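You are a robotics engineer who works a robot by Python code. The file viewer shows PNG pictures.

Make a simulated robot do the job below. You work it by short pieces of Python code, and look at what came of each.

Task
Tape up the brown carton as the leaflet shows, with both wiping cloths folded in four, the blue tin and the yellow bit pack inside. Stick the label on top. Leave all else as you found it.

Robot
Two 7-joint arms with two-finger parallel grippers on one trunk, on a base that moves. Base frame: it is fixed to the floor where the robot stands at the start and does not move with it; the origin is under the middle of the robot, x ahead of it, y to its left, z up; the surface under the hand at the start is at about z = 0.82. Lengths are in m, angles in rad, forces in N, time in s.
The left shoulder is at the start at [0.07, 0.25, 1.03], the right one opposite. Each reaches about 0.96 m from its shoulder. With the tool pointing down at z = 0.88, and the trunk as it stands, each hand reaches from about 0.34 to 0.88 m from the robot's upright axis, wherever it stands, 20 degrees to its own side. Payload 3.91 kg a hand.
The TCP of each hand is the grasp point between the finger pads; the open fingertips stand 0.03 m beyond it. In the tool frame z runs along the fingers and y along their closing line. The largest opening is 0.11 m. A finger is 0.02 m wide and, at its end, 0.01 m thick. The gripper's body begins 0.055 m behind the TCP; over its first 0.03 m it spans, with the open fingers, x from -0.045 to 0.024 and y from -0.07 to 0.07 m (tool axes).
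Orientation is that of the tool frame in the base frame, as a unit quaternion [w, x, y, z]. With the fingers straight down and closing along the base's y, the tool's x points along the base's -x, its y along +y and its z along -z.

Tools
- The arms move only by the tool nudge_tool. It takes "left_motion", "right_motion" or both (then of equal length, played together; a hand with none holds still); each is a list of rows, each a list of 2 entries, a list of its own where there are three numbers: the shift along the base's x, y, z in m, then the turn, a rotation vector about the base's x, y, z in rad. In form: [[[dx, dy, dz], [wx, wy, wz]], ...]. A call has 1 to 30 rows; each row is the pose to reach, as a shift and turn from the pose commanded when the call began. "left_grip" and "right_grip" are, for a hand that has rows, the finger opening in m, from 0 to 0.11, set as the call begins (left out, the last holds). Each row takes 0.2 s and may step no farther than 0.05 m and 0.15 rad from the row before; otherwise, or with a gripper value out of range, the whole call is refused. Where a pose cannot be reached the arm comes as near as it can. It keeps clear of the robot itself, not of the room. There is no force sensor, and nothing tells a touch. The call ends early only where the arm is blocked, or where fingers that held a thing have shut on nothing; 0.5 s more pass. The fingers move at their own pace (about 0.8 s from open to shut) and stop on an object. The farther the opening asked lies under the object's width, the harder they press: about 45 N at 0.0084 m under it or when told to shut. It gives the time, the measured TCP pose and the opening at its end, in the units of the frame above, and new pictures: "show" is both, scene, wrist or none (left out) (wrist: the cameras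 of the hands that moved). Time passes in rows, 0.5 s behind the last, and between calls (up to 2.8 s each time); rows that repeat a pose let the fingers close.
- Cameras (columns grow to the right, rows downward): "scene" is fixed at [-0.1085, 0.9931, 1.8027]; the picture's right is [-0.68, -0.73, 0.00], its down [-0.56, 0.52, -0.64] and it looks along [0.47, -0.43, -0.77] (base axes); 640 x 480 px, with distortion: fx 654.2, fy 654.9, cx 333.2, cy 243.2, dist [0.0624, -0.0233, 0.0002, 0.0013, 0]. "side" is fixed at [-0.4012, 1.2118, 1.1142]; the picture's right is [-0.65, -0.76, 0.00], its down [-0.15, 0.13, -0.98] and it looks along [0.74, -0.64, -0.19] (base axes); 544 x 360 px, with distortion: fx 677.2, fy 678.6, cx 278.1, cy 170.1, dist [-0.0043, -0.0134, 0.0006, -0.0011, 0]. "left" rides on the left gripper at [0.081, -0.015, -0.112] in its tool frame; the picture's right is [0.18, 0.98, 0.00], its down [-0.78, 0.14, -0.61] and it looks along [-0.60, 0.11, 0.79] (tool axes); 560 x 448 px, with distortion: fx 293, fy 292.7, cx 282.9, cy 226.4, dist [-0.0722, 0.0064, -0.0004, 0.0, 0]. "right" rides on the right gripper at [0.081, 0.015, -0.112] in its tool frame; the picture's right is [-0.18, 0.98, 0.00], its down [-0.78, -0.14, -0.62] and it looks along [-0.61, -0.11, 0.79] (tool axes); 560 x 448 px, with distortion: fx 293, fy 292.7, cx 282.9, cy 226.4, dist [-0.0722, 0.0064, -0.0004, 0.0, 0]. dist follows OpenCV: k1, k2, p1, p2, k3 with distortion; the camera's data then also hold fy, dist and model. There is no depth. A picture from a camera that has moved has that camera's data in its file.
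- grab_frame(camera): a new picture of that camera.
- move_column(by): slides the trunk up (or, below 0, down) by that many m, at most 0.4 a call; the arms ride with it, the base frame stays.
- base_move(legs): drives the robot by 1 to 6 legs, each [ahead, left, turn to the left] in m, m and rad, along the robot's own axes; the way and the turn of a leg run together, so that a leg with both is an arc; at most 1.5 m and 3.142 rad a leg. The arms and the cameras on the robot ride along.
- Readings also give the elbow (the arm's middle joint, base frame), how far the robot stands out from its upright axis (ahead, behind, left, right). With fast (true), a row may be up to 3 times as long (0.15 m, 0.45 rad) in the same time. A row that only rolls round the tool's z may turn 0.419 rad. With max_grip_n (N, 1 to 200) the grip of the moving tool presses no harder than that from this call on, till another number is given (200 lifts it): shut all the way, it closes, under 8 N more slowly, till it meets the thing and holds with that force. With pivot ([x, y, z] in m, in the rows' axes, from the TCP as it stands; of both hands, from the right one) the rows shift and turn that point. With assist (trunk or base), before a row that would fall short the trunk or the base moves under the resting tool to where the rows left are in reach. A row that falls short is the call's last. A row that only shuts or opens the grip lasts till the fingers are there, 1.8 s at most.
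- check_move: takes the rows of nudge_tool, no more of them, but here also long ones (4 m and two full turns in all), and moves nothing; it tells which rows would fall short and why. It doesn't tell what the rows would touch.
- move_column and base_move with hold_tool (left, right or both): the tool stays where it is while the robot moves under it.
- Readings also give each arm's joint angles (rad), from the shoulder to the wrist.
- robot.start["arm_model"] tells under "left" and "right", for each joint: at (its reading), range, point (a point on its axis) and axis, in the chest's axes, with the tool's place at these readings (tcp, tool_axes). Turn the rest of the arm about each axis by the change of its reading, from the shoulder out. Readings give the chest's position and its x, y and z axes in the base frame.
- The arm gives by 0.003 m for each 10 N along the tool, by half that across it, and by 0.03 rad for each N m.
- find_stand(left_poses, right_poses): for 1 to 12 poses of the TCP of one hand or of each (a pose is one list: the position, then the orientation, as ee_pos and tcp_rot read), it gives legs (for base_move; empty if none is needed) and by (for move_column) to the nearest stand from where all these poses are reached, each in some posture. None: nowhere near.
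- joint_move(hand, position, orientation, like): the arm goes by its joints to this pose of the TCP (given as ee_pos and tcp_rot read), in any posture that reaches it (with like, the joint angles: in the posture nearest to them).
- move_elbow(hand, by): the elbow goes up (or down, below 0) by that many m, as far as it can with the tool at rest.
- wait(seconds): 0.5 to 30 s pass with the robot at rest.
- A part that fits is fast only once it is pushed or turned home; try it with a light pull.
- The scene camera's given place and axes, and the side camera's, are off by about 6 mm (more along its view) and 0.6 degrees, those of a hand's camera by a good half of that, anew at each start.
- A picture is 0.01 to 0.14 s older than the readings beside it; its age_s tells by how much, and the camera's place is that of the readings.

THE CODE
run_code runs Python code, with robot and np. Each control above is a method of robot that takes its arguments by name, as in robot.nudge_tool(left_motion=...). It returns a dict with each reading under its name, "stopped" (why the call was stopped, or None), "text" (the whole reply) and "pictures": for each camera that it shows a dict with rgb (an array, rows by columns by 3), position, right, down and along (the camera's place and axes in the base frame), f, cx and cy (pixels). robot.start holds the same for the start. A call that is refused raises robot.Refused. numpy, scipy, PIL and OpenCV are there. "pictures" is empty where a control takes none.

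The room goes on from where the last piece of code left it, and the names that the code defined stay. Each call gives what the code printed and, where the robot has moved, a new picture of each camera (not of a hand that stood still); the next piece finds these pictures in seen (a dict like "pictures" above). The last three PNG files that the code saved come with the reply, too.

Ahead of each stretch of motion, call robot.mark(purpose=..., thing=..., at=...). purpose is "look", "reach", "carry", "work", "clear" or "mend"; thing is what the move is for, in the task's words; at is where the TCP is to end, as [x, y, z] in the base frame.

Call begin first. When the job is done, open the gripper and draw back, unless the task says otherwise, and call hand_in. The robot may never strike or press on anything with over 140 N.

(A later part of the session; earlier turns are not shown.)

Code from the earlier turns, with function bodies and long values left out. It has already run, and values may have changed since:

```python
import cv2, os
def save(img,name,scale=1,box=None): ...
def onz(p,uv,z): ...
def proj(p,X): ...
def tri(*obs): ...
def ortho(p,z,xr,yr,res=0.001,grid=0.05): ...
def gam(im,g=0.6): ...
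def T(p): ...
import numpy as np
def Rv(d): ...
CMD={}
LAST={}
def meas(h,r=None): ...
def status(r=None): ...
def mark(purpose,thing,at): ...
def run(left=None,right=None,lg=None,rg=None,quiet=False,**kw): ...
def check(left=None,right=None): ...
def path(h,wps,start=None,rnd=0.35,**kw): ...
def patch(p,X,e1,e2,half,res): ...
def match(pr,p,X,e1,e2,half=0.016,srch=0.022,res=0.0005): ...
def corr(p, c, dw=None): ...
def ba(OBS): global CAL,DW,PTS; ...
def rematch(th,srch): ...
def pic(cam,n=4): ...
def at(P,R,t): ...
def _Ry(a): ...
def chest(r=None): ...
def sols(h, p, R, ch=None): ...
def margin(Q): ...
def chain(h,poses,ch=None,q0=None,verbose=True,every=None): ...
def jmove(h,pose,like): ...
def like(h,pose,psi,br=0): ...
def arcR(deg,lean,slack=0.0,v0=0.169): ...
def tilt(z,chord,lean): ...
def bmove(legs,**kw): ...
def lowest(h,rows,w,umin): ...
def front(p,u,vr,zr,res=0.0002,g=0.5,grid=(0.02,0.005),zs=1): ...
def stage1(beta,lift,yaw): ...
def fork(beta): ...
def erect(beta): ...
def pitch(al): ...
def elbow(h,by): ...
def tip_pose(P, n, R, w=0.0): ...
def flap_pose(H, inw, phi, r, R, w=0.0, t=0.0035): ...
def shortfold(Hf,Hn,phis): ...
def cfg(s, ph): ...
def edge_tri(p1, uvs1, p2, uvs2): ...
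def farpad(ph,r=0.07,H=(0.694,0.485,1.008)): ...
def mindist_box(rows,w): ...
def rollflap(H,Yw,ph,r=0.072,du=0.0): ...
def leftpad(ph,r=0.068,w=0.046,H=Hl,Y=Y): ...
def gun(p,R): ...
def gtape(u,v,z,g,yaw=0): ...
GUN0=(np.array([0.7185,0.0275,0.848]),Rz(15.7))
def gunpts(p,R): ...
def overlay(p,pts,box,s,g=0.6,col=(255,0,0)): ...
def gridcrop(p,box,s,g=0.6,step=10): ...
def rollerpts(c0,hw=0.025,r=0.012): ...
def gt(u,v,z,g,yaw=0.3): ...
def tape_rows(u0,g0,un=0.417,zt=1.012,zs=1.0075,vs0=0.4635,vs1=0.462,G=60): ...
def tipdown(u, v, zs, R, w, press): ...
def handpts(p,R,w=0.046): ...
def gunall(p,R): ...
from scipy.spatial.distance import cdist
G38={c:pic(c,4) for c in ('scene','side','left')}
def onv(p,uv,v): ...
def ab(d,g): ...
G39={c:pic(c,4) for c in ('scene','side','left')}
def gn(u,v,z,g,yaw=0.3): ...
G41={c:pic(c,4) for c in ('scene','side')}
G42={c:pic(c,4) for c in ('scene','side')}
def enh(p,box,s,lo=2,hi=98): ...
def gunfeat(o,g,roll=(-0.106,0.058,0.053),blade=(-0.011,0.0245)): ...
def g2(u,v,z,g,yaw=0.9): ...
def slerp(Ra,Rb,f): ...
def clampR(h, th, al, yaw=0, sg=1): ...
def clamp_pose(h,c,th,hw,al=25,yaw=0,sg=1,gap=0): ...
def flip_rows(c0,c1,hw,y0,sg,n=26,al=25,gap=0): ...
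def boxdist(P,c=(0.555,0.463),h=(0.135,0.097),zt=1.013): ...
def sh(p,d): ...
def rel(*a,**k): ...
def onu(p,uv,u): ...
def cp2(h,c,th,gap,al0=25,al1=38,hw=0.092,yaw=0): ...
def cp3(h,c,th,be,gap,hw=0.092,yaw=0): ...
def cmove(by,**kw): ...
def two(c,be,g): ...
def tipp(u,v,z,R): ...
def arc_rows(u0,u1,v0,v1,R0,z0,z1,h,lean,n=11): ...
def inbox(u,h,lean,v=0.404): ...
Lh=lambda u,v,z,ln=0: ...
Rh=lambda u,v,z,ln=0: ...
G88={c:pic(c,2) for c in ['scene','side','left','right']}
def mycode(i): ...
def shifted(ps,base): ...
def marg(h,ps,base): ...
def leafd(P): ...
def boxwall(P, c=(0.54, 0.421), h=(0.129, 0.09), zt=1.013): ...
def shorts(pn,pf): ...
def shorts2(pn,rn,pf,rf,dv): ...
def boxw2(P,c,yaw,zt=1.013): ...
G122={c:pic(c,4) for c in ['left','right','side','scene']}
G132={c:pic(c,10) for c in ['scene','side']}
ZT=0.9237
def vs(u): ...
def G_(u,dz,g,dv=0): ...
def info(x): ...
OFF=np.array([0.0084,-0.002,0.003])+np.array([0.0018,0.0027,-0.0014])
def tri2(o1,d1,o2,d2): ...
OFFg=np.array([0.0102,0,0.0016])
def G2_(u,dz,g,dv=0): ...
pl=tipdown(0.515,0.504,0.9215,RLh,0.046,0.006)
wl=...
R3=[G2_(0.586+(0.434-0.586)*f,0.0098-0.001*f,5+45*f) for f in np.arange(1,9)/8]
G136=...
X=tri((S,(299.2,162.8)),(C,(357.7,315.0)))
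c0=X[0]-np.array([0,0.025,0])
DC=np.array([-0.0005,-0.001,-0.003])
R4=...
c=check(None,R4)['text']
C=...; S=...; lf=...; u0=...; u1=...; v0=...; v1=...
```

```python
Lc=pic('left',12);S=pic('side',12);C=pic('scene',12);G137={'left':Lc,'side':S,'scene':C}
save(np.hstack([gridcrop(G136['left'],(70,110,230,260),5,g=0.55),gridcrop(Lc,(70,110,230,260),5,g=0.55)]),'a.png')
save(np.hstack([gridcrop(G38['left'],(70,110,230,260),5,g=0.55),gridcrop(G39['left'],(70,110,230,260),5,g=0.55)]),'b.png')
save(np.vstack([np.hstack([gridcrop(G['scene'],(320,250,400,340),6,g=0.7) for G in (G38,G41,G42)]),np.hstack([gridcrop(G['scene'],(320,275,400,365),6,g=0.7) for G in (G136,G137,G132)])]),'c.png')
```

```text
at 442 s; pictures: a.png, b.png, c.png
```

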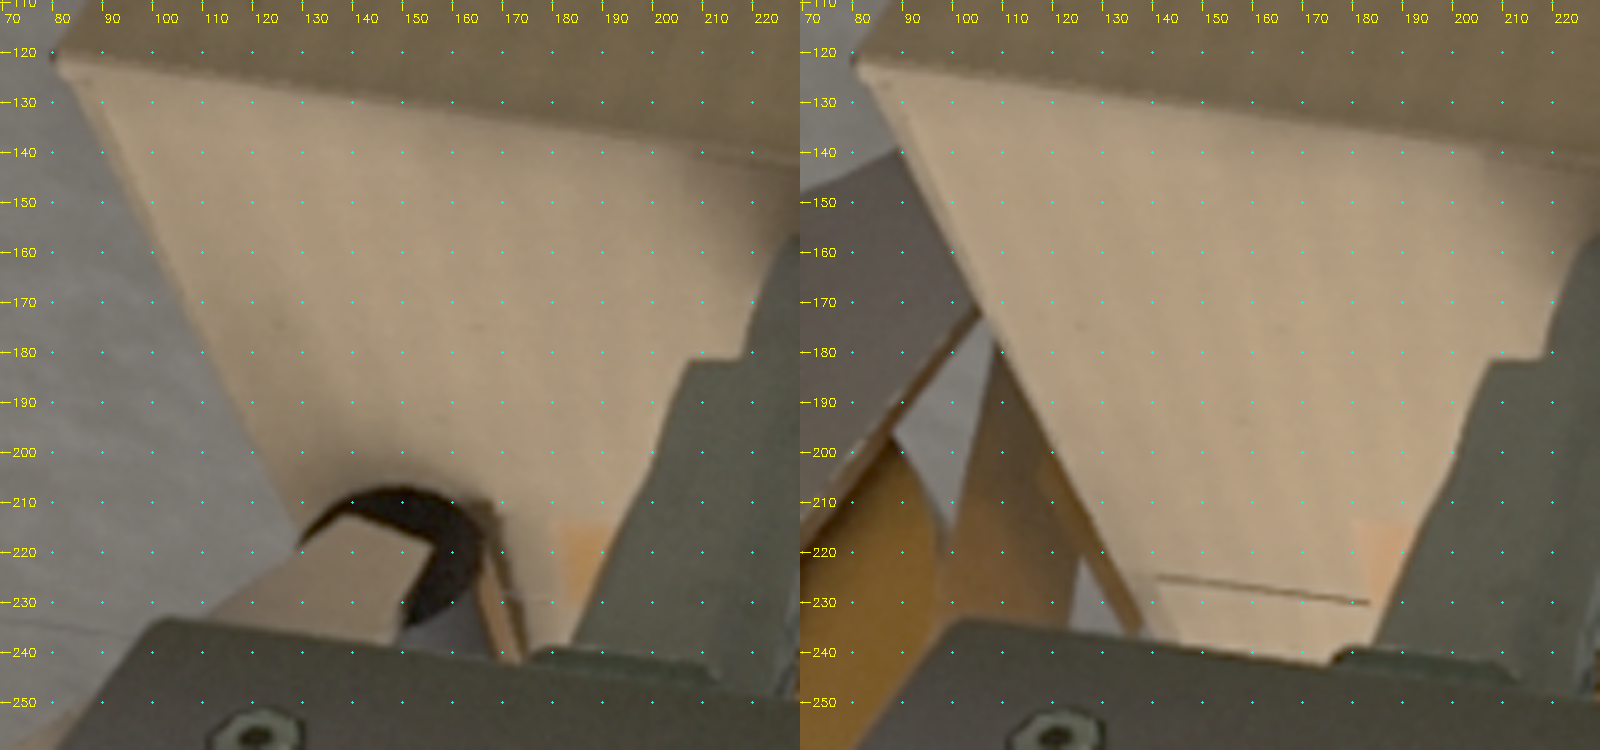

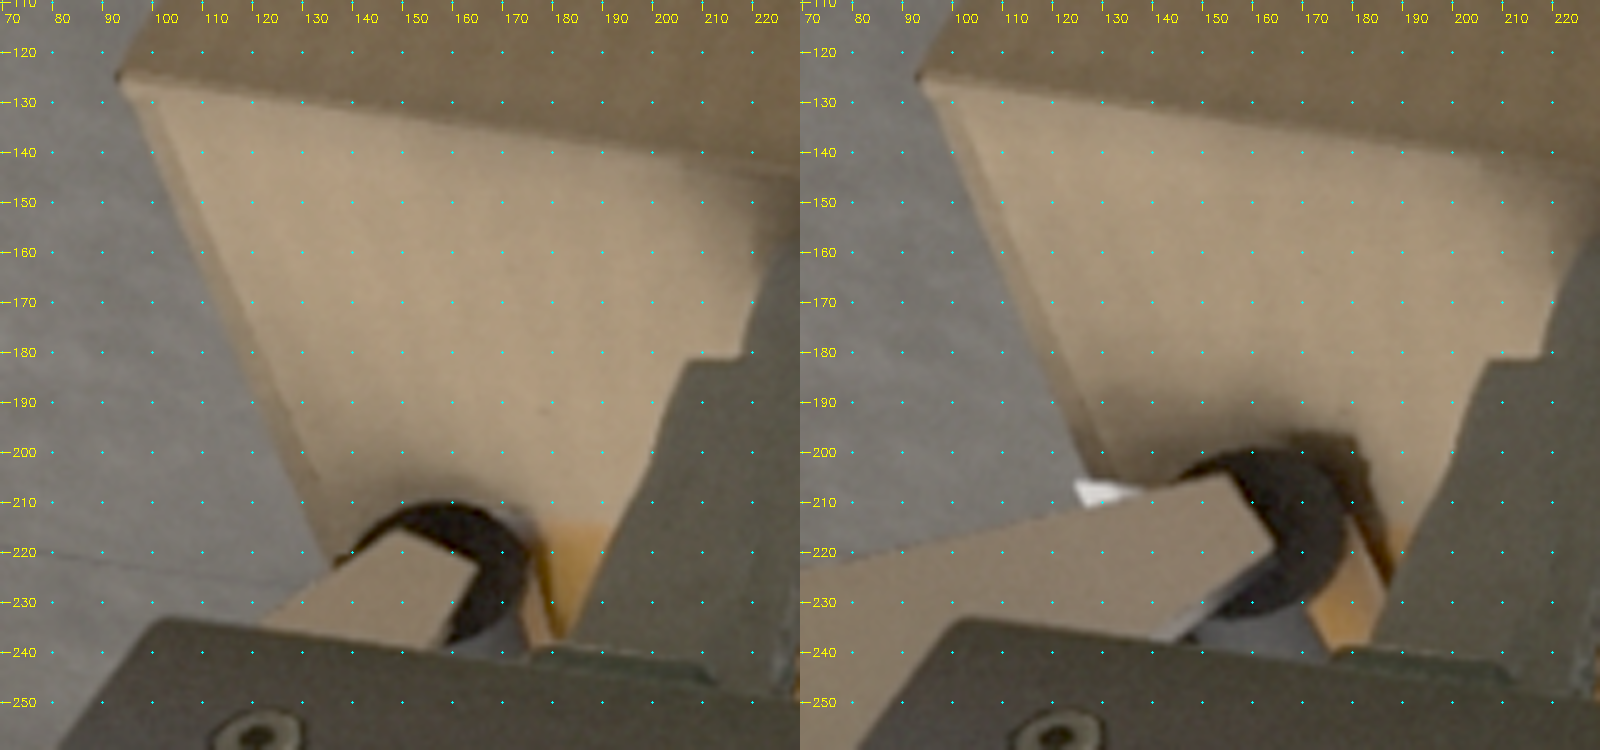

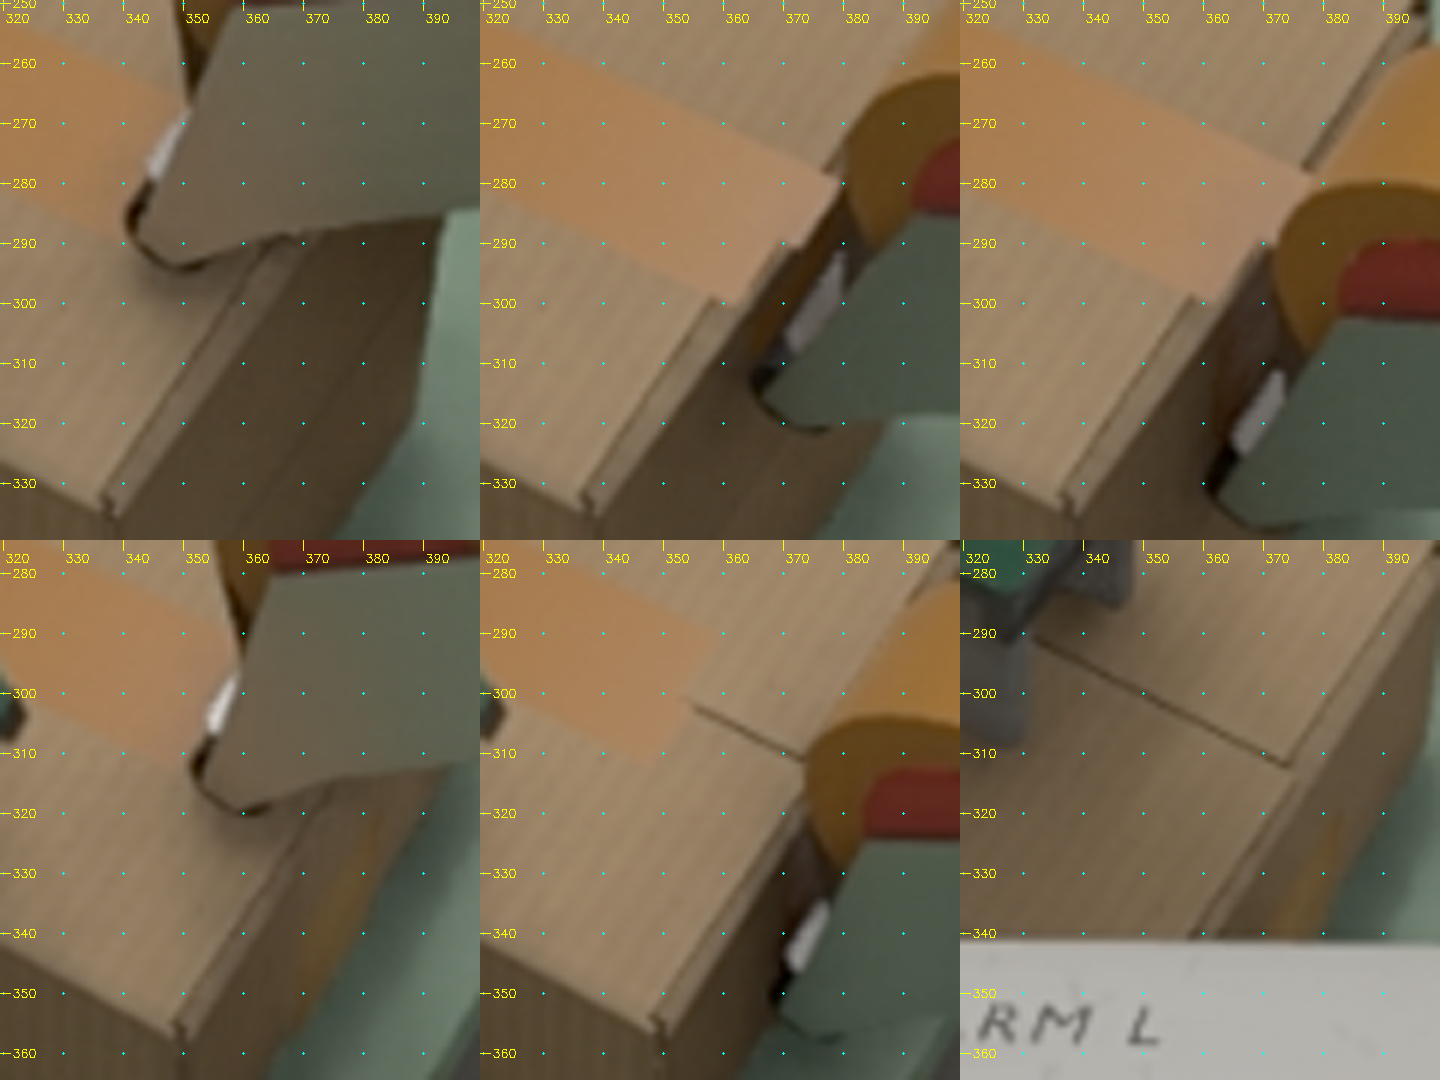

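```python
status()
R6=[G2_(0.407,-0.052,54),G2_(0.406,-0.032,54),G2_(0.404,-0.014,54),G2_(0.399,-0.002,53),G2_(0.402,0.010,52),G2_(0.413,0.014,51),G2_(0.424,0.008,50),G2_(0.436,0.005,49),G2_(0.448,0.005,48),G2_(0.458,0.005,47)]
c=check(None,R6)['text']
if c.startswith('every'):
    mark('mend','tape gun: press the loose stretch of tape on the top',R6[-1][0])
    run(None,R6)
    G138={c:pic(c,8) for c in ['side','scene','left']}
    save(np.hstack([gridcrop(G138['side'],(260,140,360,250),8,g=0.5),gridcrop(G138['scene'],(320,265,420,375),8,g=0.6)]),'a.png')
    save(gridcrop(G138['left'],(70,110,230,260),5,g=0.55),'b.png')
```

```text
t 441.8 stopped: None base [0.0103 0.4106] -1.35 chest z 1.3422
  left [0.5147 0.5158 0.9541] err [-0.3  1.5  6.9] rot [ 0.7 -0.  -0.4] w 0.0456 q [ 1.31  0.74 -1.82  1.9   1.36 -0.93 -0.38] elb [0.39 0.9  1.26]
  right [0.2527 0.4311 1.0072] err [-4.4  0.5  0. ] rot [-0.2  1.7  0.8] w 0.0219 q [-0.13  0.46 -0.72  2.01  2.04 -1.07  0.54] elb [ 0.04 -0.01  0.98]
every row is in reach
t 444.2 stopped: None base [0.0103 0.4106] -1.35 chest z 1.3422
  left [0.5147 0.5158 0.9541] err [-0.3  1.5  6.9] rot [ 0.7 -0.  -0.4] w 0.0456 q [ 1.31  0.74 -1.82  1.9   1.36 -0.93 -0.38] elb [0.39 0.91 1.26]
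  right [0.3254 0.4309 1.1012] err [-1.9  0.9  1.9] rot [ 0.1 -2.   0.5] w 0.0219 q [ 0.07  0.44 -0.68  2.1   2.07 -1.01  0.87] elb [ 0.11 -0.    0.98]
at 444 s; pictures: scene, right, side, a.png, b.png
```

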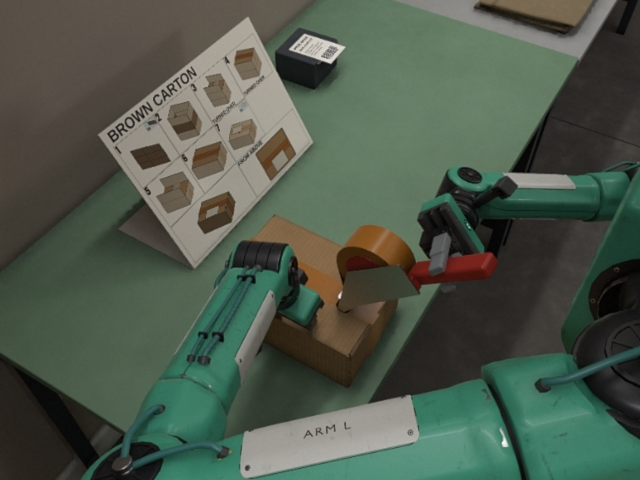

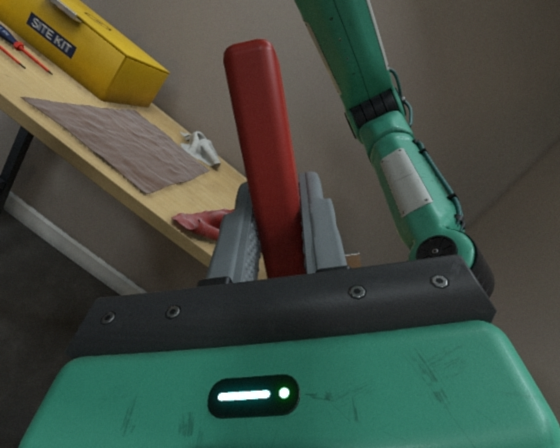

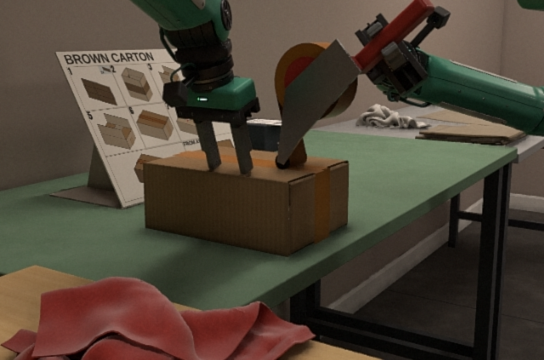

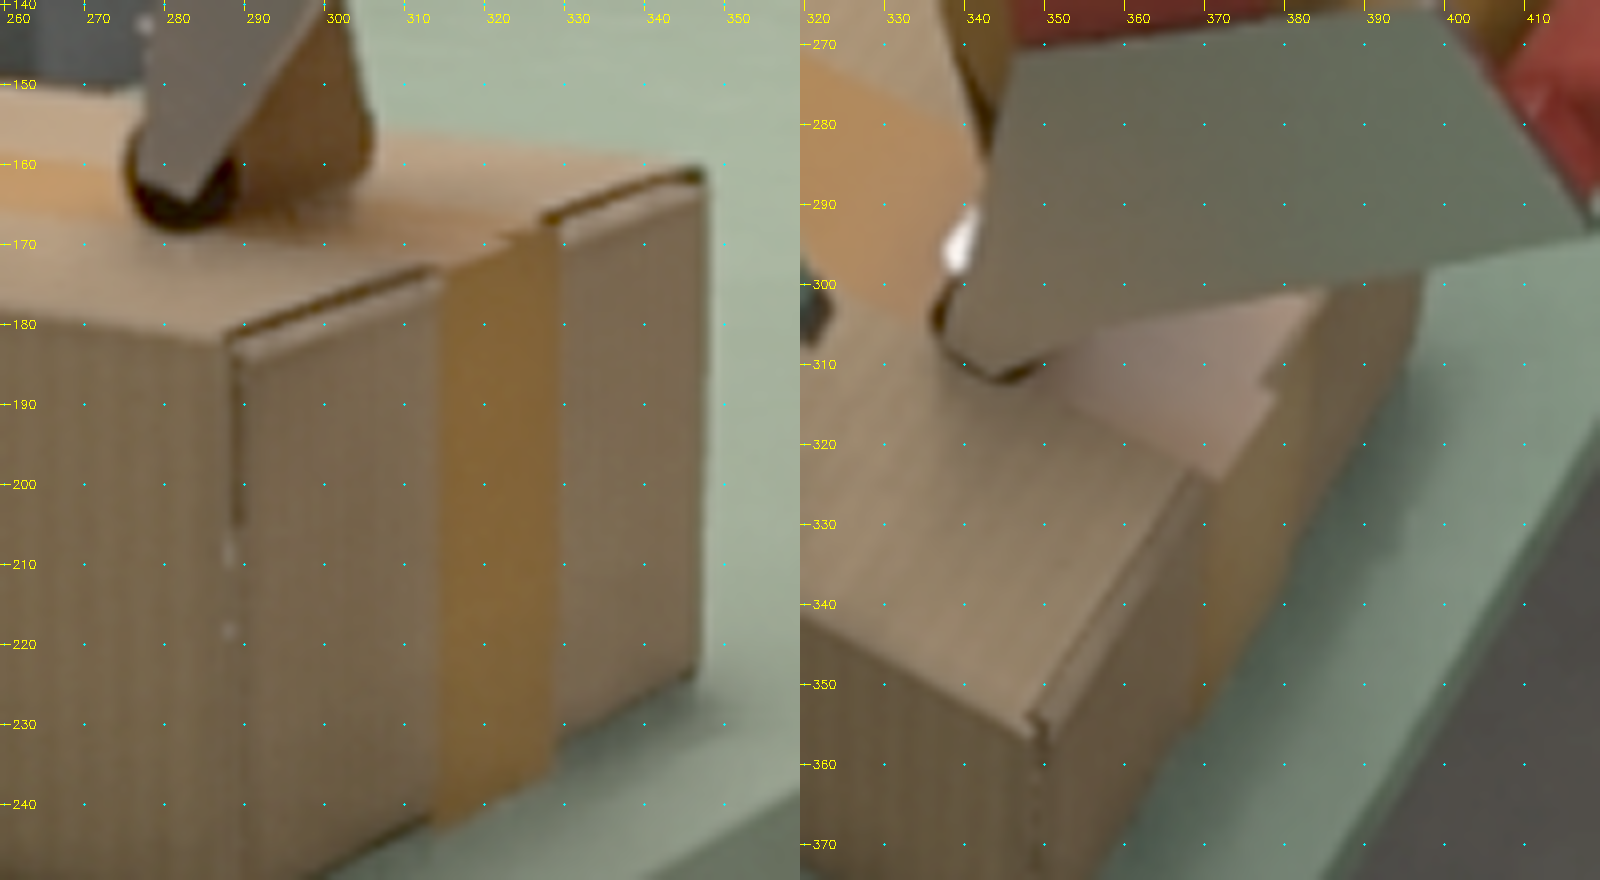

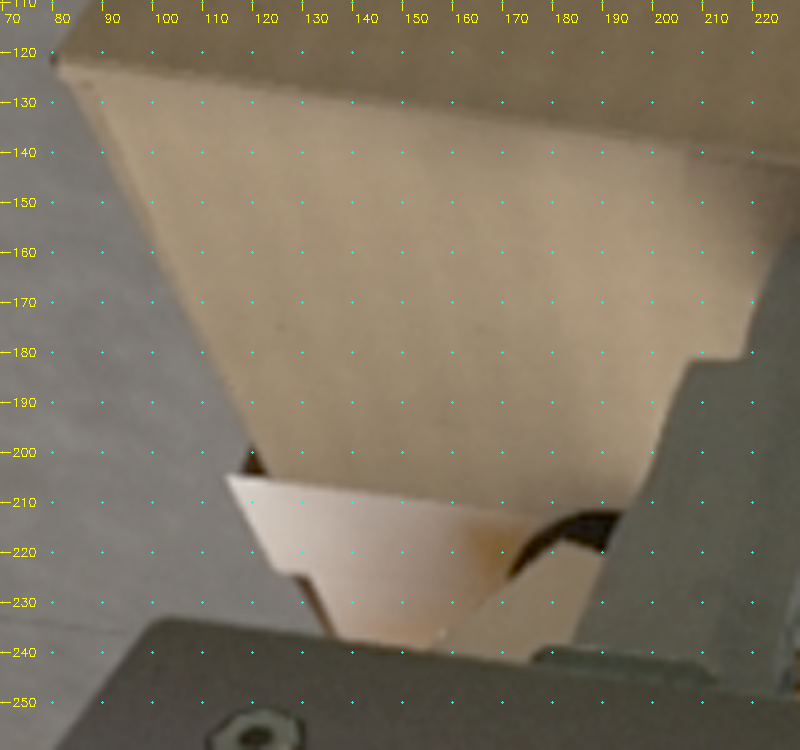

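```python
R7=[G2_(0.444,0.006,48),G2_(0.430,0.006,50),G2_(0.417,0.007,52),G2_(0.406,0.007,53),G2_(0.399,0.001,54),G2_(0.398,-0.007,54),G2_(0.404,-0.011,54),G2_(0.407,-0.022,54),G2_(0.407,-0.038,54),G2_(0.407,-0.053,54)]
R8=[G2_(0.407,-0.053,48),G2_(0.408,-0.053,43),G2_(0.410,-0.053,39),G2_(0.411,-0.053,36)]
R9=[G2_(0.410,-0.060,36),G2_(0.402,-0.063,36),G2_(0.391,-0.062,38),G2_(0.380,-0.058,41)]
c=check(None,R7+R8+R9)['text']
if c.startswith('every'):
    mark('work','tape gun: cut the tape with its blade',R8[-1][0])
    run(None,R7+R8)
    G139={c:pic(c,6) for c in ['side','scene']}
    run(None,R9)
    G140={c:pic(c,10) for c in ['side','scene','left']}
    save(np.hstack([gridcrop(G139['side'],(280,140,370,255),8,g=0.5),gridcrop(G140['side'],(280,140,370,255),8,g=0.5)]),'a.png')
    save(np.hstack([gridcrop(G140['scene'],(340,285,420,375),9,g=0.55),gridcrop(G140['left'],(50,120,140,255),6,g=0.55)]),'b.png')
```

```text
every row is in reach
t 447.5 stopped: None base [0.0102 0.4105] -1.35 chest z 1.3422
  left [0.5158 0.5158 0.9543] err [0.8 1.5 7.1] rot [ 0.8 -0.5 -0.3] w 0.0447 q [ 1.31  0.74 -1.82  1.9   1.35 -0.93 -0.38] elb [0.39 0.9  1.26]
  right [0.3089 0.4302 1.0641] err [-6.9  0.1  1.1] rot [-0.3  2.   1.3] w 0.0219 q [-0.02  0.45 -0.7   2.04  2.14 -0.98  0.94] elb [ 0.08 -0.01  0.98]
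t 448.8 stopped: None base [0.0105 0.4107] -1.35 chest z 1.3421
  left [0.516  0.5158 0.9542] err [1.  1.5 7. ] rot [ 0.7 -0.4 -0.4] w 0.045 q [ 1.31  0.74 -1.82  1.9   1.35 -0.93 -0.38] elb [0.39 0.91 1.26]
  right [0.2667 0.4307 1.0485] err [-1.4  0.1 -0.5] rot [ 0.2 -0.3  0.4] w 0.0219 q [-0.12  0.47 -0.72  2.09  2.09 -0.99  0.77] elb [ 0.05 -0.01  0.98]
at 449 s; pictures: scene, right, side, a.png, b.png
```

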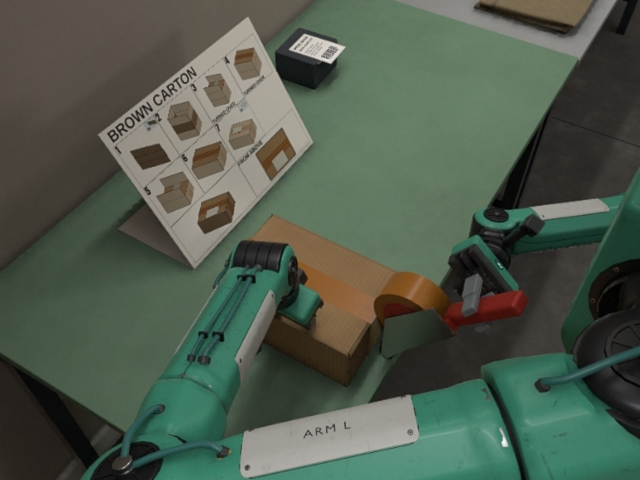

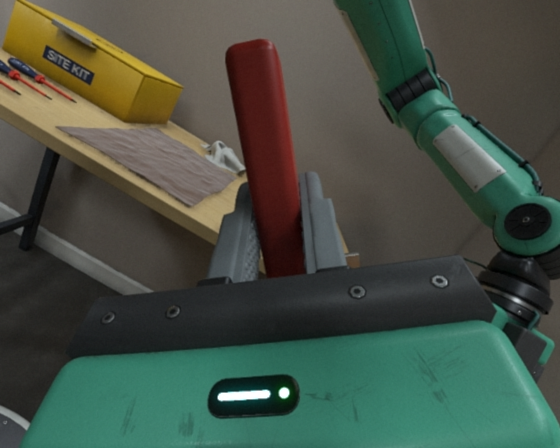

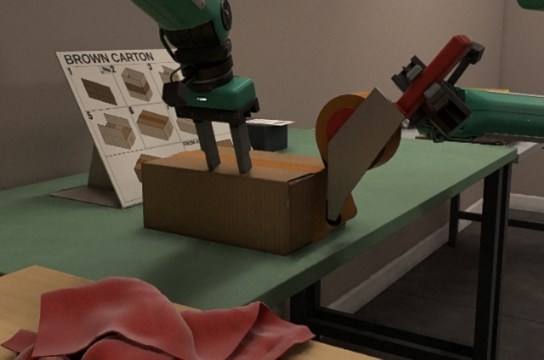

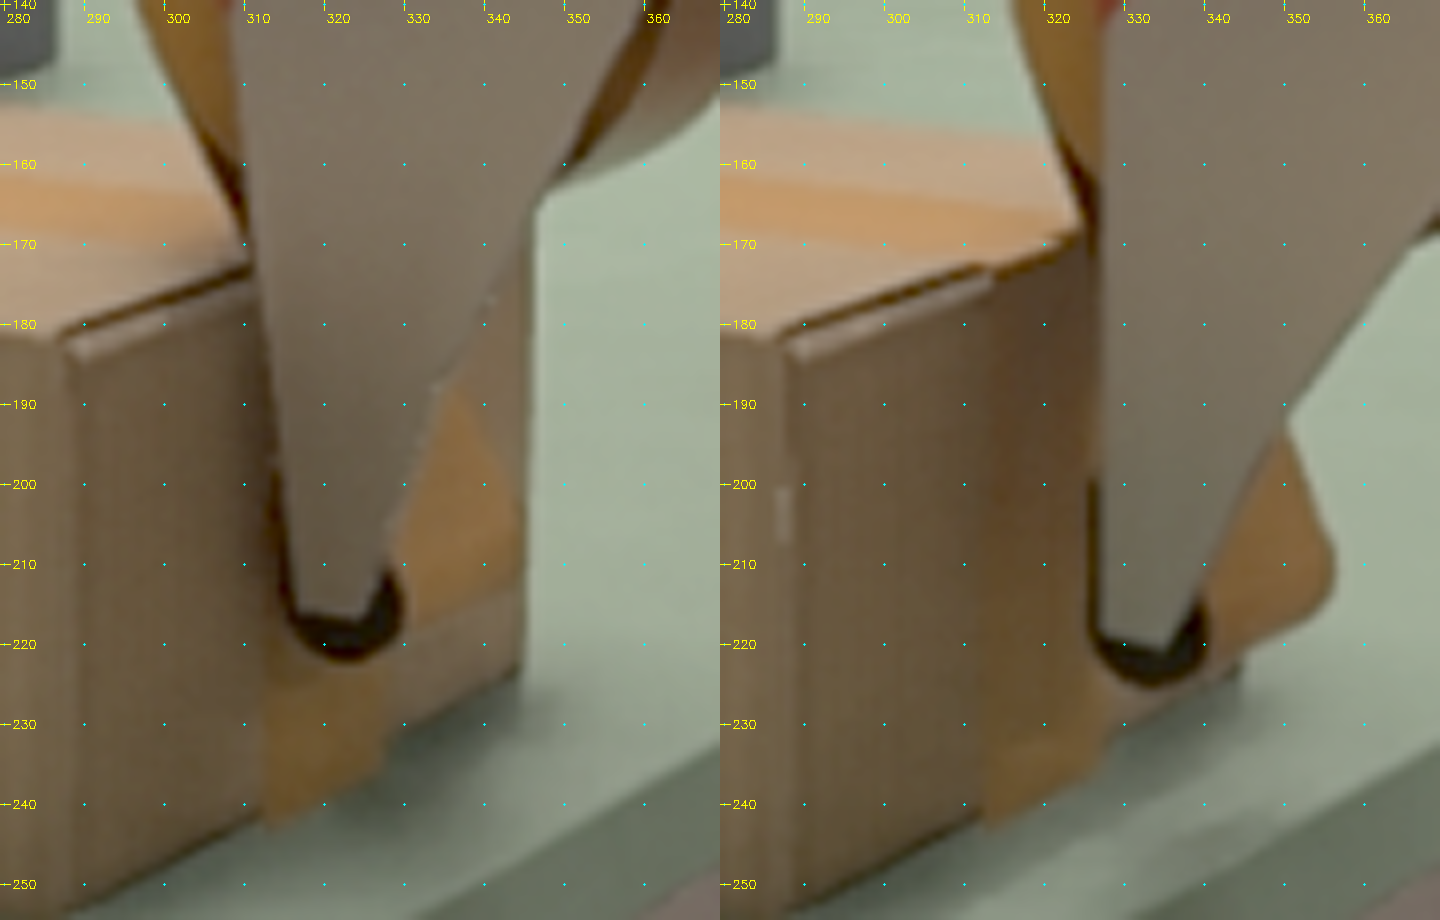

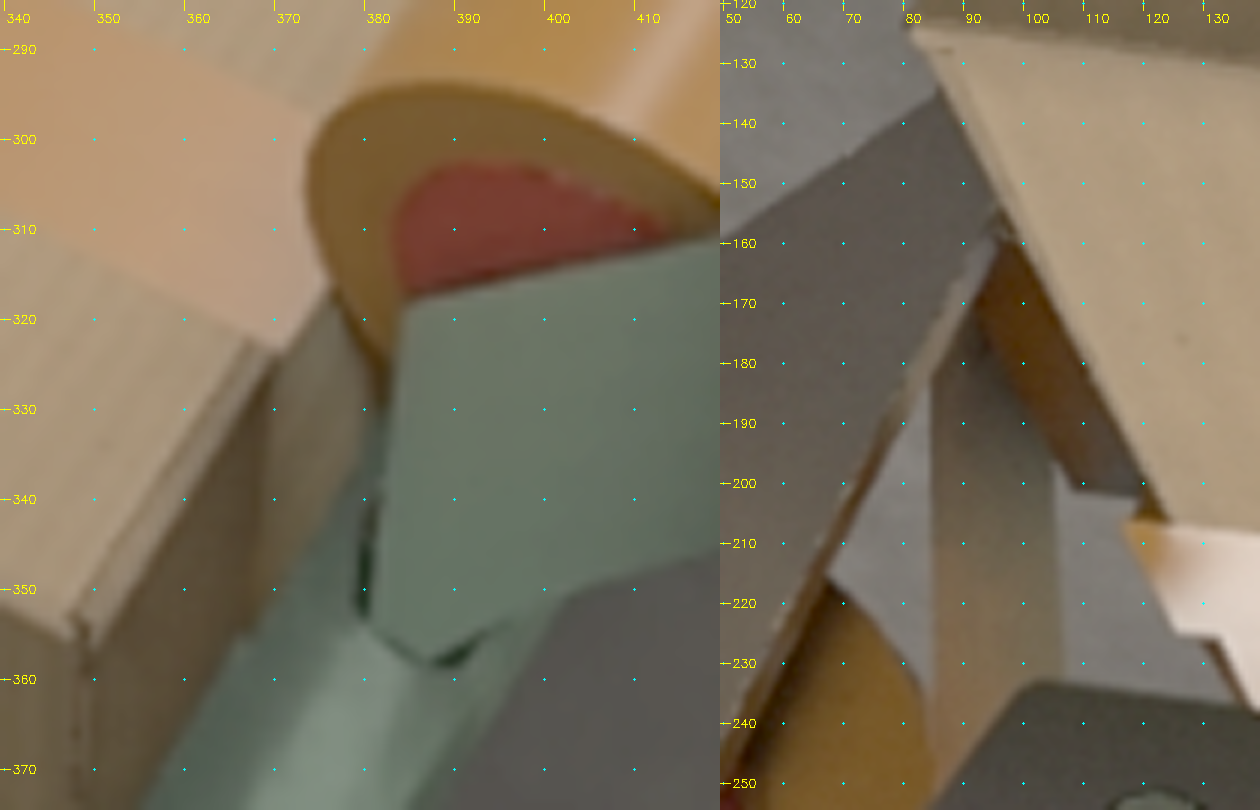

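```python
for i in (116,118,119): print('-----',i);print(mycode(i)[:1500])
g0=gun(*GUN0);print(g0[0])
pr,Rr_=CMD['right']
W_=[(pr+np.array([0.003,-0.03,0.035]),slerp(Rr_,g0[1],0.01)),((0.32,0.30,1.125),slerp(Rr_,g0[1],0.12)),((0.41,0.16,1.10),slerp(Rr_,g0[1],0.48)),((0.485,0.04,1.0),slerp(Rr_,g0[1],0.85)),(g0[0]+[0,0,0.06],g0[1]),(g0[0]+[0,0,0.018],g0[1])]
b=path('right',W_,rstep=0.135);print(len(b))
A=handpts(*CMD['left'],0.046)
def info(x):
    P=gunall(*x)+OFF;GA=np.vstack([P,handpts(*x,0.022)])
    return x[0].round(3).tolist(),round(float(cdist(A,GA).min()),3),round(float(boxdist(P,(0.547,0.437),(0.131,0.092),0.925)),3),round(float(np.min(leafd(GA))),3),round(float(GA[:,2].min()),3),round(float(GA[:,0].min()),3)
for x in b: print(info(x))
print(check(None,b)['text'][:50])
chain('right',b,q0=np.array(LAST['r']['right_joint angles']),every=3);
```

```text
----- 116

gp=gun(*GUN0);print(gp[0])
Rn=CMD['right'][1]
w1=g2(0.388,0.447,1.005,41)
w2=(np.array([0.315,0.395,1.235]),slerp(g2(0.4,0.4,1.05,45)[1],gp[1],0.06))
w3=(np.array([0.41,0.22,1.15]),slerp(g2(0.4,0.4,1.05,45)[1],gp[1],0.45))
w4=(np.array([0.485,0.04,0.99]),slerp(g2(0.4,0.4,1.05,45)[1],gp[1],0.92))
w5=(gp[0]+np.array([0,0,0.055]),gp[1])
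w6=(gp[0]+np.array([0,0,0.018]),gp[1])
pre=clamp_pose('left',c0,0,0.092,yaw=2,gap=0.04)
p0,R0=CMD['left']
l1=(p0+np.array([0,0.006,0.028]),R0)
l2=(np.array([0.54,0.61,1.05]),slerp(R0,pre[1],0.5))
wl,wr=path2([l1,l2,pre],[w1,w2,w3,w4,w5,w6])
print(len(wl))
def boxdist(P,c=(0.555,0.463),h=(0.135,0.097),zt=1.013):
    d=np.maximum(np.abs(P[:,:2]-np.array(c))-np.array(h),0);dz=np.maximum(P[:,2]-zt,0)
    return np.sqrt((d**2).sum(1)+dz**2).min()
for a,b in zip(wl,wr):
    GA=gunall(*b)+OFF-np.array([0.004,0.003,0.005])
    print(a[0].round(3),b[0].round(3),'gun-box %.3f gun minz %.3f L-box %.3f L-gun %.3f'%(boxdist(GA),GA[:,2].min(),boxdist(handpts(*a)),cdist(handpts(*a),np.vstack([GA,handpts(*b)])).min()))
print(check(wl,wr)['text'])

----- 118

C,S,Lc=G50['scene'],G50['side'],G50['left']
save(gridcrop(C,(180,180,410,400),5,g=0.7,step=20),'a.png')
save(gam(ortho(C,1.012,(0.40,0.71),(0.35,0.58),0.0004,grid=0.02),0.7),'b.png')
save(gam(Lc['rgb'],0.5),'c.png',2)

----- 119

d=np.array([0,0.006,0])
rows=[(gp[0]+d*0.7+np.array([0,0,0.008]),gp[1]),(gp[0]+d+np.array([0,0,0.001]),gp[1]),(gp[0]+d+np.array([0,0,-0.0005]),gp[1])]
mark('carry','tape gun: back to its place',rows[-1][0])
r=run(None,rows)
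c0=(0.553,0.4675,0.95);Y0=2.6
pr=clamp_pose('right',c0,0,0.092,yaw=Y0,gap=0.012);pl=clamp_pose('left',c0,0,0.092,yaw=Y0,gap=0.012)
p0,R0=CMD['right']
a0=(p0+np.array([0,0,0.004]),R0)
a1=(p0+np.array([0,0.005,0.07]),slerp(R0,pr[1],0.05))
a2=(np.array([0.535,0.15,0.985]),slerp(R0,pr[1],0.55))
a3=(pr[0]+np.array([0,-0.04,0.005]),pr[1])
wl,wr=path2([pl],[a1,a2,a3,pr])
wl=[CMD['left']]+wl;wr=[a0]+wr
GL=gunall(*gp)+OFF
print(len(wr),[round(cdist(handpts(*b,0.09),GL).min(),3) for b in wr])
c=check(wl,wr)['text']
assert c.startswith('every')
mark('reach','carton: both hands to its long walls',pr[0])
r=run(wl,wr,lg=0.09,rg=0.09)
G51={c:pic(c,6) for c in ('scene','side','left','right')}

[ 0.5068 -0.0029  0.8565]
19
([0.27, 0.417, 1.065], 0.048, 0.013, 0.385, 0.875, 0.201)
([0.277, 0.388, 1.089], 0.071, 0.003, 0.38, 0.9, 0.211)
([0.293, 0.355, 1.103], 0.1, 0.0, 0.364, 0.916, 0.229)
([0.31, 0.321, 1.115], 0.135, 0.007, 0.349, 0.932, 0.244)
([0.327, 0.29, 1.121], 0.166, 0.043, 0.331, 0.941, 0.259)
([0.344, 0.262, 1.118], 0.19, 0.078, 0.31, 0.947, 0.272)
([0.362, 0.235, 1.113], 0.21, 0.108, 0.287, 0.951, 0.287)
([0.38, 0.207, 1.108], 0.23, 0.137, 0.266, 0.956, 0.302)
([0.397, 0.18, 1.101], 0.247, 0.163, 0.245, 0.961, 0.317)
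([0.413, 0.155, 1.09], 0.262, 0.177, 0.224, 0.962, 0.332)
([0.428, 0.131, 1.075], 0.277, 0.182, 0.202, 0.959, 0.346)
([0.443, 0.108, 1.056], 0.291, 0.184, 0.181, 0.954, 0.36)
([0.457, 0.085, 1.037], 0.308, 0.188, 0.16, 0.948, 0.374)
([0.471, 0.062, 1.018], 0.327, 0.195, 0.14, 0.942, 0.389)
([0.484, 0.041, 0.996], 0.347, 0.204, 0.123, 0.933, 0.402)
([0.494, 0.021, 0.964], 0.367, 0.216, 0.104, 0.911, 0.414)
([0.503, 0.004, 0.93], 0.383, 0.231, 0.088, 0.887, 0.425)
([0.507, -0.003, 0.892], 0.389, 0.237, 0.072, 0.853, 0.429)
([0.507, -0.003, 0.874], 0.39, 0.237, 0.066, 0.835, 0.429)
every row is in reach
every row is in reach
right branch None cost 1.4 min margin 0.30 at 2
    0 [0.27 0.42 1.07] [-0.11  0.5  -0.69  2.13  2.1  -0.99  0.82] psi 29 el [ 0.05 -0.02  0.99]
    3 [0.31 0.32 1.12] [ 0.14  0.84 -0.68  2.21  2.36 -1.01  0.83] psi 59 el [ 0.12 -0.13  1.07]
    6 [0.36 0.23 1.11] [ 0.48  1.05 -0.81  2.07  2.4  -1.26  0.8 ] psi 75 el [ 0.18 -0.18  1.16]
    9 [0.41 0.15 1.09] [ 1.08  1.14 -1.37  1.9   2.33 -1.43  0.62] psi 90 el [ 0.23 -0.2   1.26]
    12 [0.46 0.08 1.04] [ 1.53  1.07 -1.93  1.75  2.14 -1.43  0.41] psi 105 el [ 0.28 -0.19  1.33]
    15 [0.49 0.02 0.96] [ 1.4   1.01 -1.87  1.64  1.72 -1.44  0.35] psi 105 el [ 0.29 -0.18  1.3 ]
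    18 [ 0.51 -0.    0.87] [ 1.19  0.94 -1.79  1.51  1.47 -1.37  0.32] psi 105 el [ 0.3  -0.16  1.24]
at 449 s; pictures: scene, side
```

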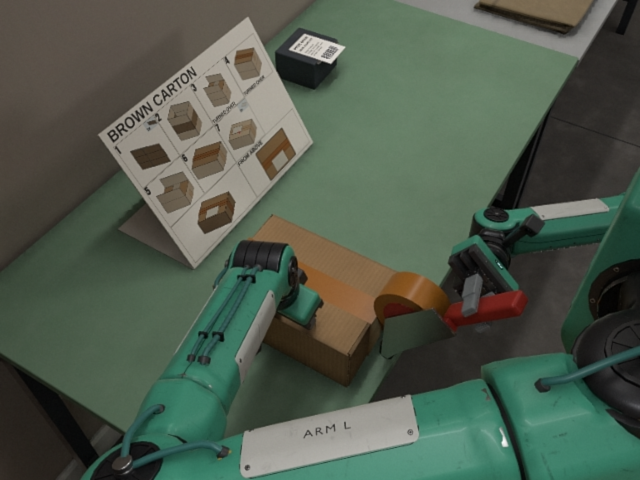

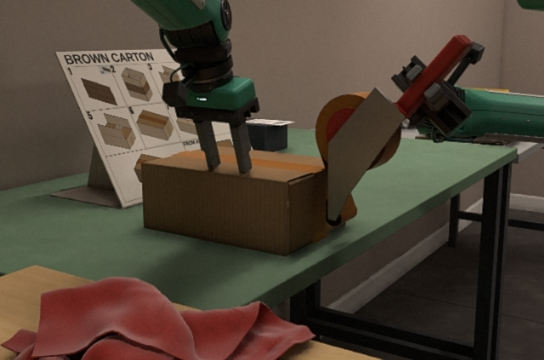

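```python
Gs=sorted([k for k in globals() if k[0]=='G' and k[1:].isdigit() and isinstance(globals()[k],dict)],key=lambda k:int(k[1:]))
def vis(P,maxd=0.6):
    out=[]
    for k in Gs:
        for c in ('left','right'):
            p=globals()[k].get(c)
            if p is None: continue
            d=np.array(P)-np.array(p['position']);z=d@np.array(p['along'])
            if z<=0.05: continue
            uv=proj(p,[P])[0]
            x=d@np.array(p['right'])/z;y=d@np.array(p['down'])/z
            if abs(x)<1.0 and abs(y)<0.8 and 20<uv[0]<540 and 10<uv[1]<235 and np.linalg.norm(d)<maxd: out.append((round(float(np.linalg.norm(d)),3),k,c,uv.round().tolist()))
    return sorted(out)
v=vis((0.89,-0.16,0.895),0.7);print(v[:14])
ims=[]
for d,k,c,uv in v[:8]:
    p=globals()[k][c];x0=int(np.clip(uv[0]-70,0,420));y0=int(np.clip(uv[1]-70,0,308))
    ims.append(cv2.resize(gam(p['rgb'],0.7)[y0:y0+140,x0:x0+140],None,fx=3,fy=3,interpolation=cv2.INTER_CUBIC))
while len(ims)<8: ims.append(np.zeros_like(ims[0]))
save(np.vstack([np.hstack(ims[:4]),np.hstack(ims[4:8])]),'a.png')
C=pic('scene',16);S=pic('side',16)
save(np.hstack([gridcrop(C,(270,20,355,95),10,g=0.7),gridcrop(S,(235,100,310,175),10,g=0.6)]),'b.png')
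save(cv2.resize(cv2.rotate(gam(G122['right']['rgb'],0.7)[0:170,0:300],cv2.ROTATE_180),None,fx=5,fy=5,interpolation=cv2.INTER_CUBIC),'c.png')
```

```text
[(0.47, 'G83', 'right', [35.0, 23.0]), (0.525, 'G82', 'right', [65.0, 12.0]), (0.549, 'G88', 'right', [196.0, 228.0])]
at 449 s; pictures: a.png, b.png, c.png
```

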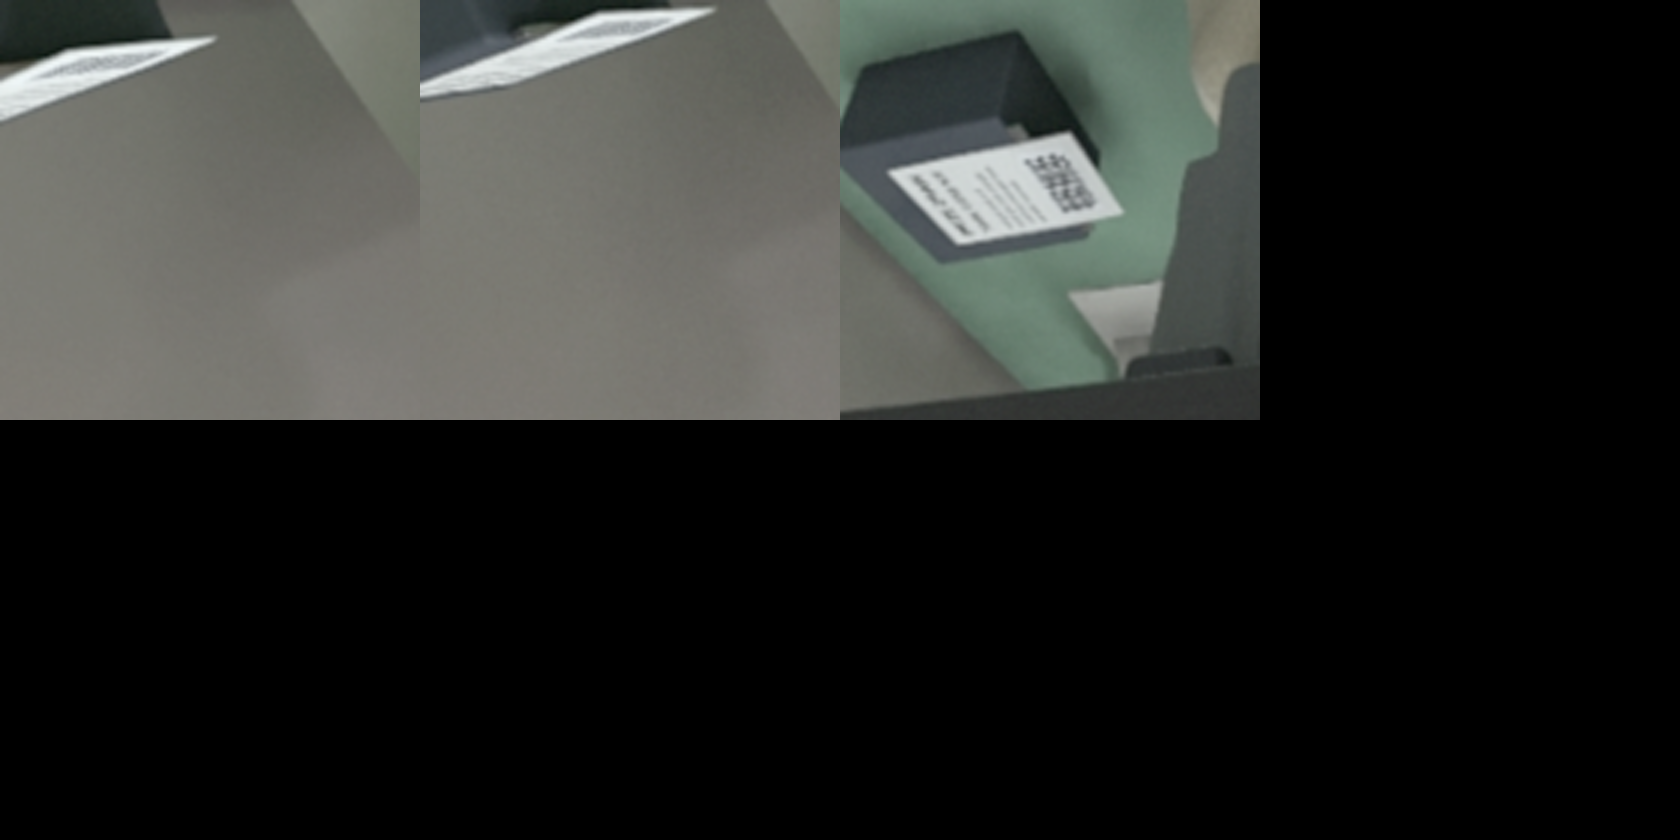

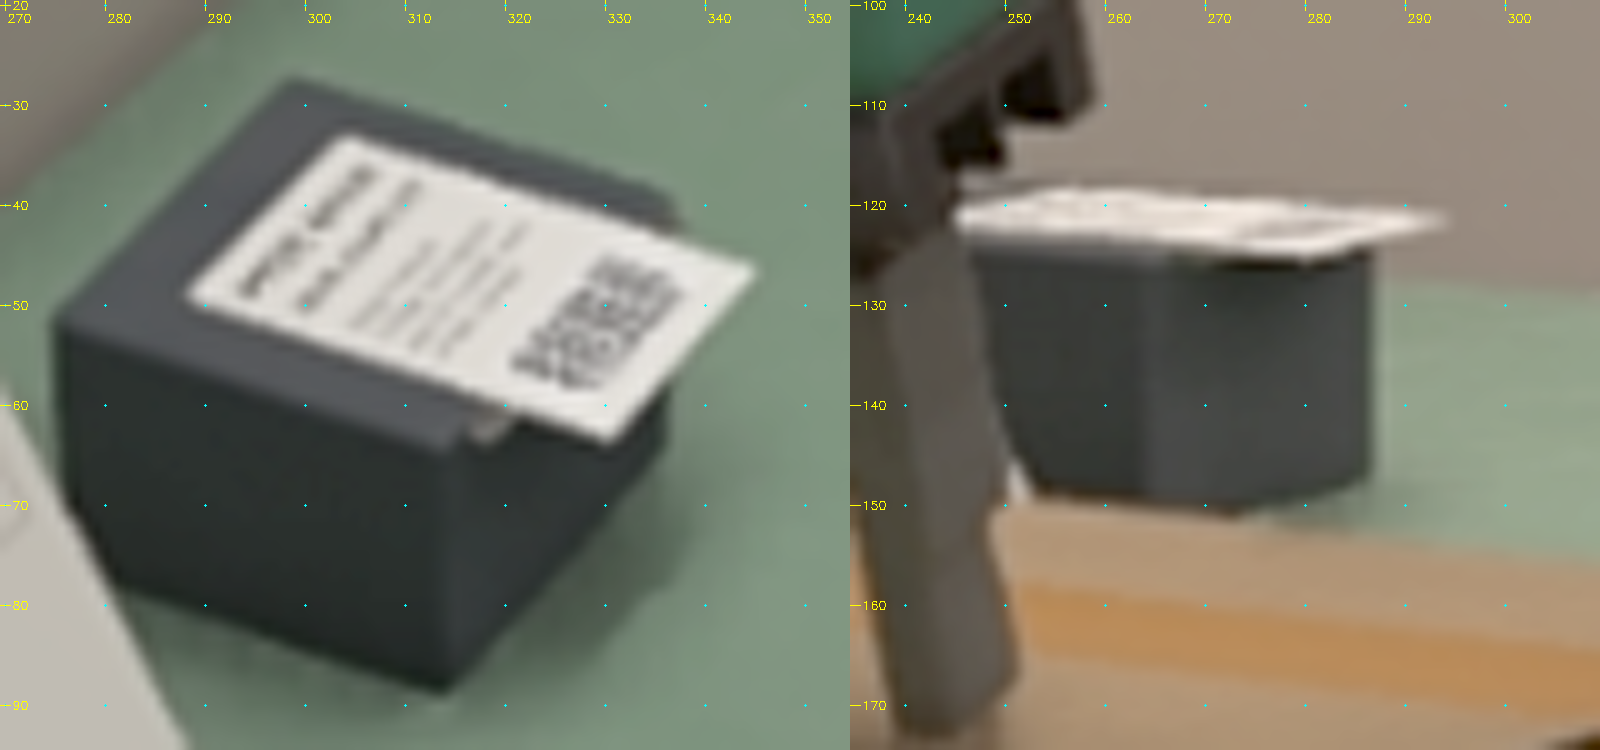

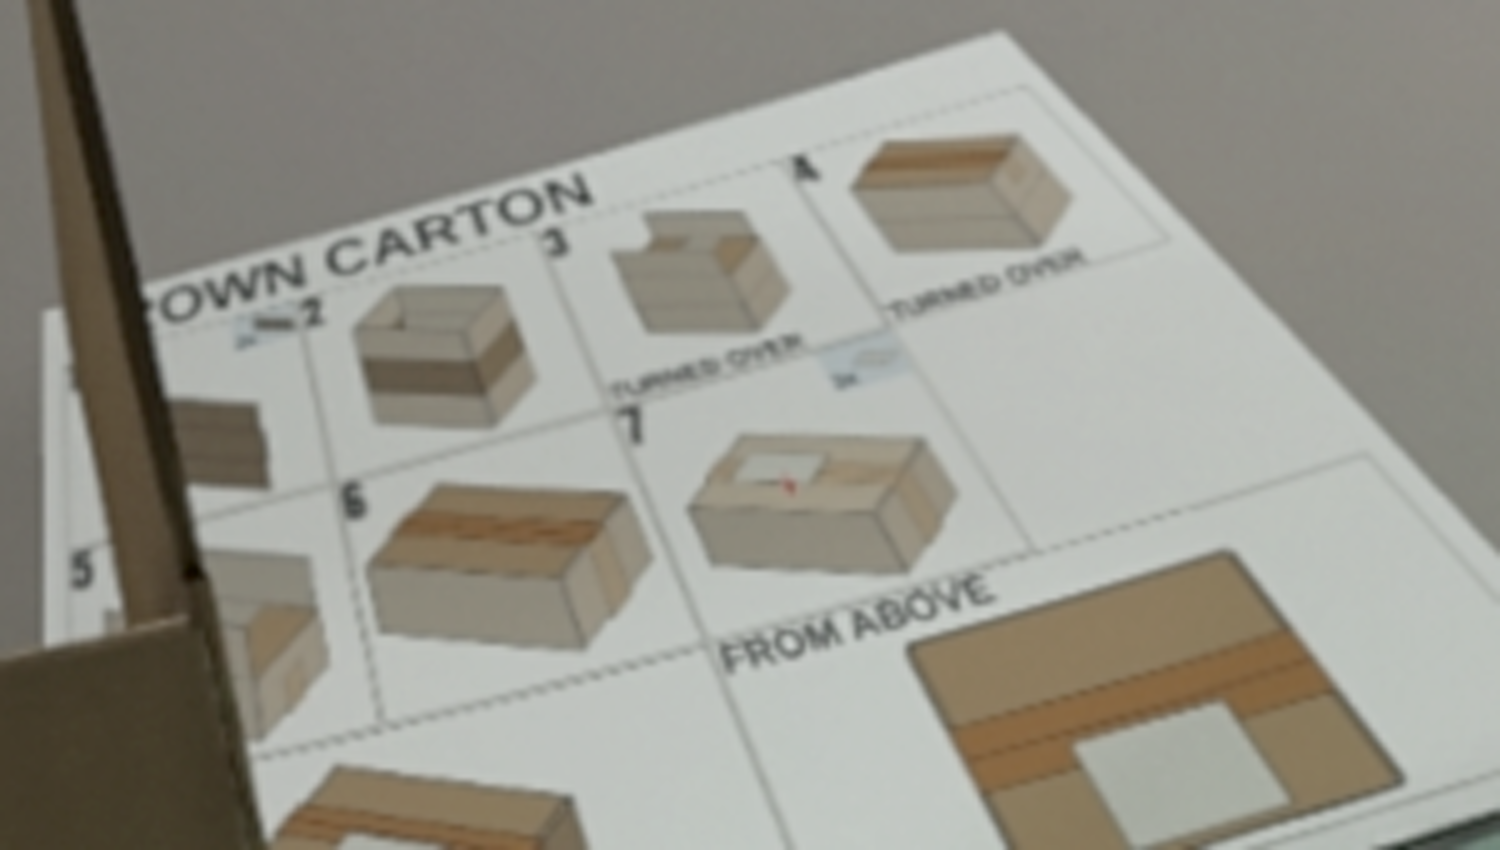

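```python
R88=G88['right']
save(gridcrop(R88,(120,155,230,255),10,g=0.7),'a.png')
cs=[(330.3,63.8),(345.5,46.3),(304,32.7),(287.7,49.2)]
print('near-left',tri((C,cs[0]),(S,(280,125.2))),'near-right',tri((C,cs[1]),(S,(294.5,121.5))))
for z in (0.895,0.90): 
    P=[onz(C,uv,z) for uv in cs];print(z,np.round(P,4).tolist(),[round(np.linalg.norm(P[i]-P[(i+1)%4]),4) for i in range(4)])
print('disp',[onz(C,uv,0.8185).round(4) for uv in [(314,89),(336.5,63.5)]],[onz(C,uv,0.894).round(4) for uv in [(314.3,64.8),(336.5,39),(299,27),(274.5,51.3)]])
print([k for k in Gs if 'right' in globals()[k] and np.linalg.norm(np.array(globals()[k]['right']['position'])-np.array([0.89,-0.16,0.895]))<0.5])
```

```text
near-left (array([ 0.8495, -0.1399,  0.8929]), [0.0002, 0.0002]) near-right (array([ 0.8547, -0.2186,  0.8934]), [0.0001, 0.0001])
0.895 [[0.8481, -0.1373, 0.895], [0.8534, -0.2166, 0.895], [0.9693, -0.2129, 0.895], [0.965, -0.1339, 0.895]] [np.float64(0.0795), np.float64(0.116), np.float64(0.0791), np.float64(0.1169)]
0.9 [[0.8444, -0.1311, 0.9], [0.8497, -0.21, 0.9], [0.9649, -0.2063, 0.9], [0.9607, -0.1277, 0.9]] [np.float64(0.0791), np.float64(0.1153), np.float64(0.0787), np.float64(0.1163)]
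disp [array([ 0.8854, -0.1229,  0.8185]), array([ 0.892 , -0.241 ,  0.8185])] [array([ 0.8787, -0.1156,  0.894 ]), array([ 0.8883, -0.2329,  0.894 ]), array([ 0.9941, -0.2287,  0.894 ]), array([ 0.9879, -0.1114,  0.894 ])]
['G32', 'G33', 'G34', 'G50', 'G51', 'G52', 'G54', 'G55', 'G60', 'G69', 'G70', 'G71', 'G72', 'G83', 'G84', 'G85', 'G86', 'G91', 'G92', 'G93', 'G94', 'G95', 'G96', 'G97', 'G98', 'G99', 'G107', 'G108', 'G109', 'G130', 'G131']
at 449 s; pictures: a.png
```

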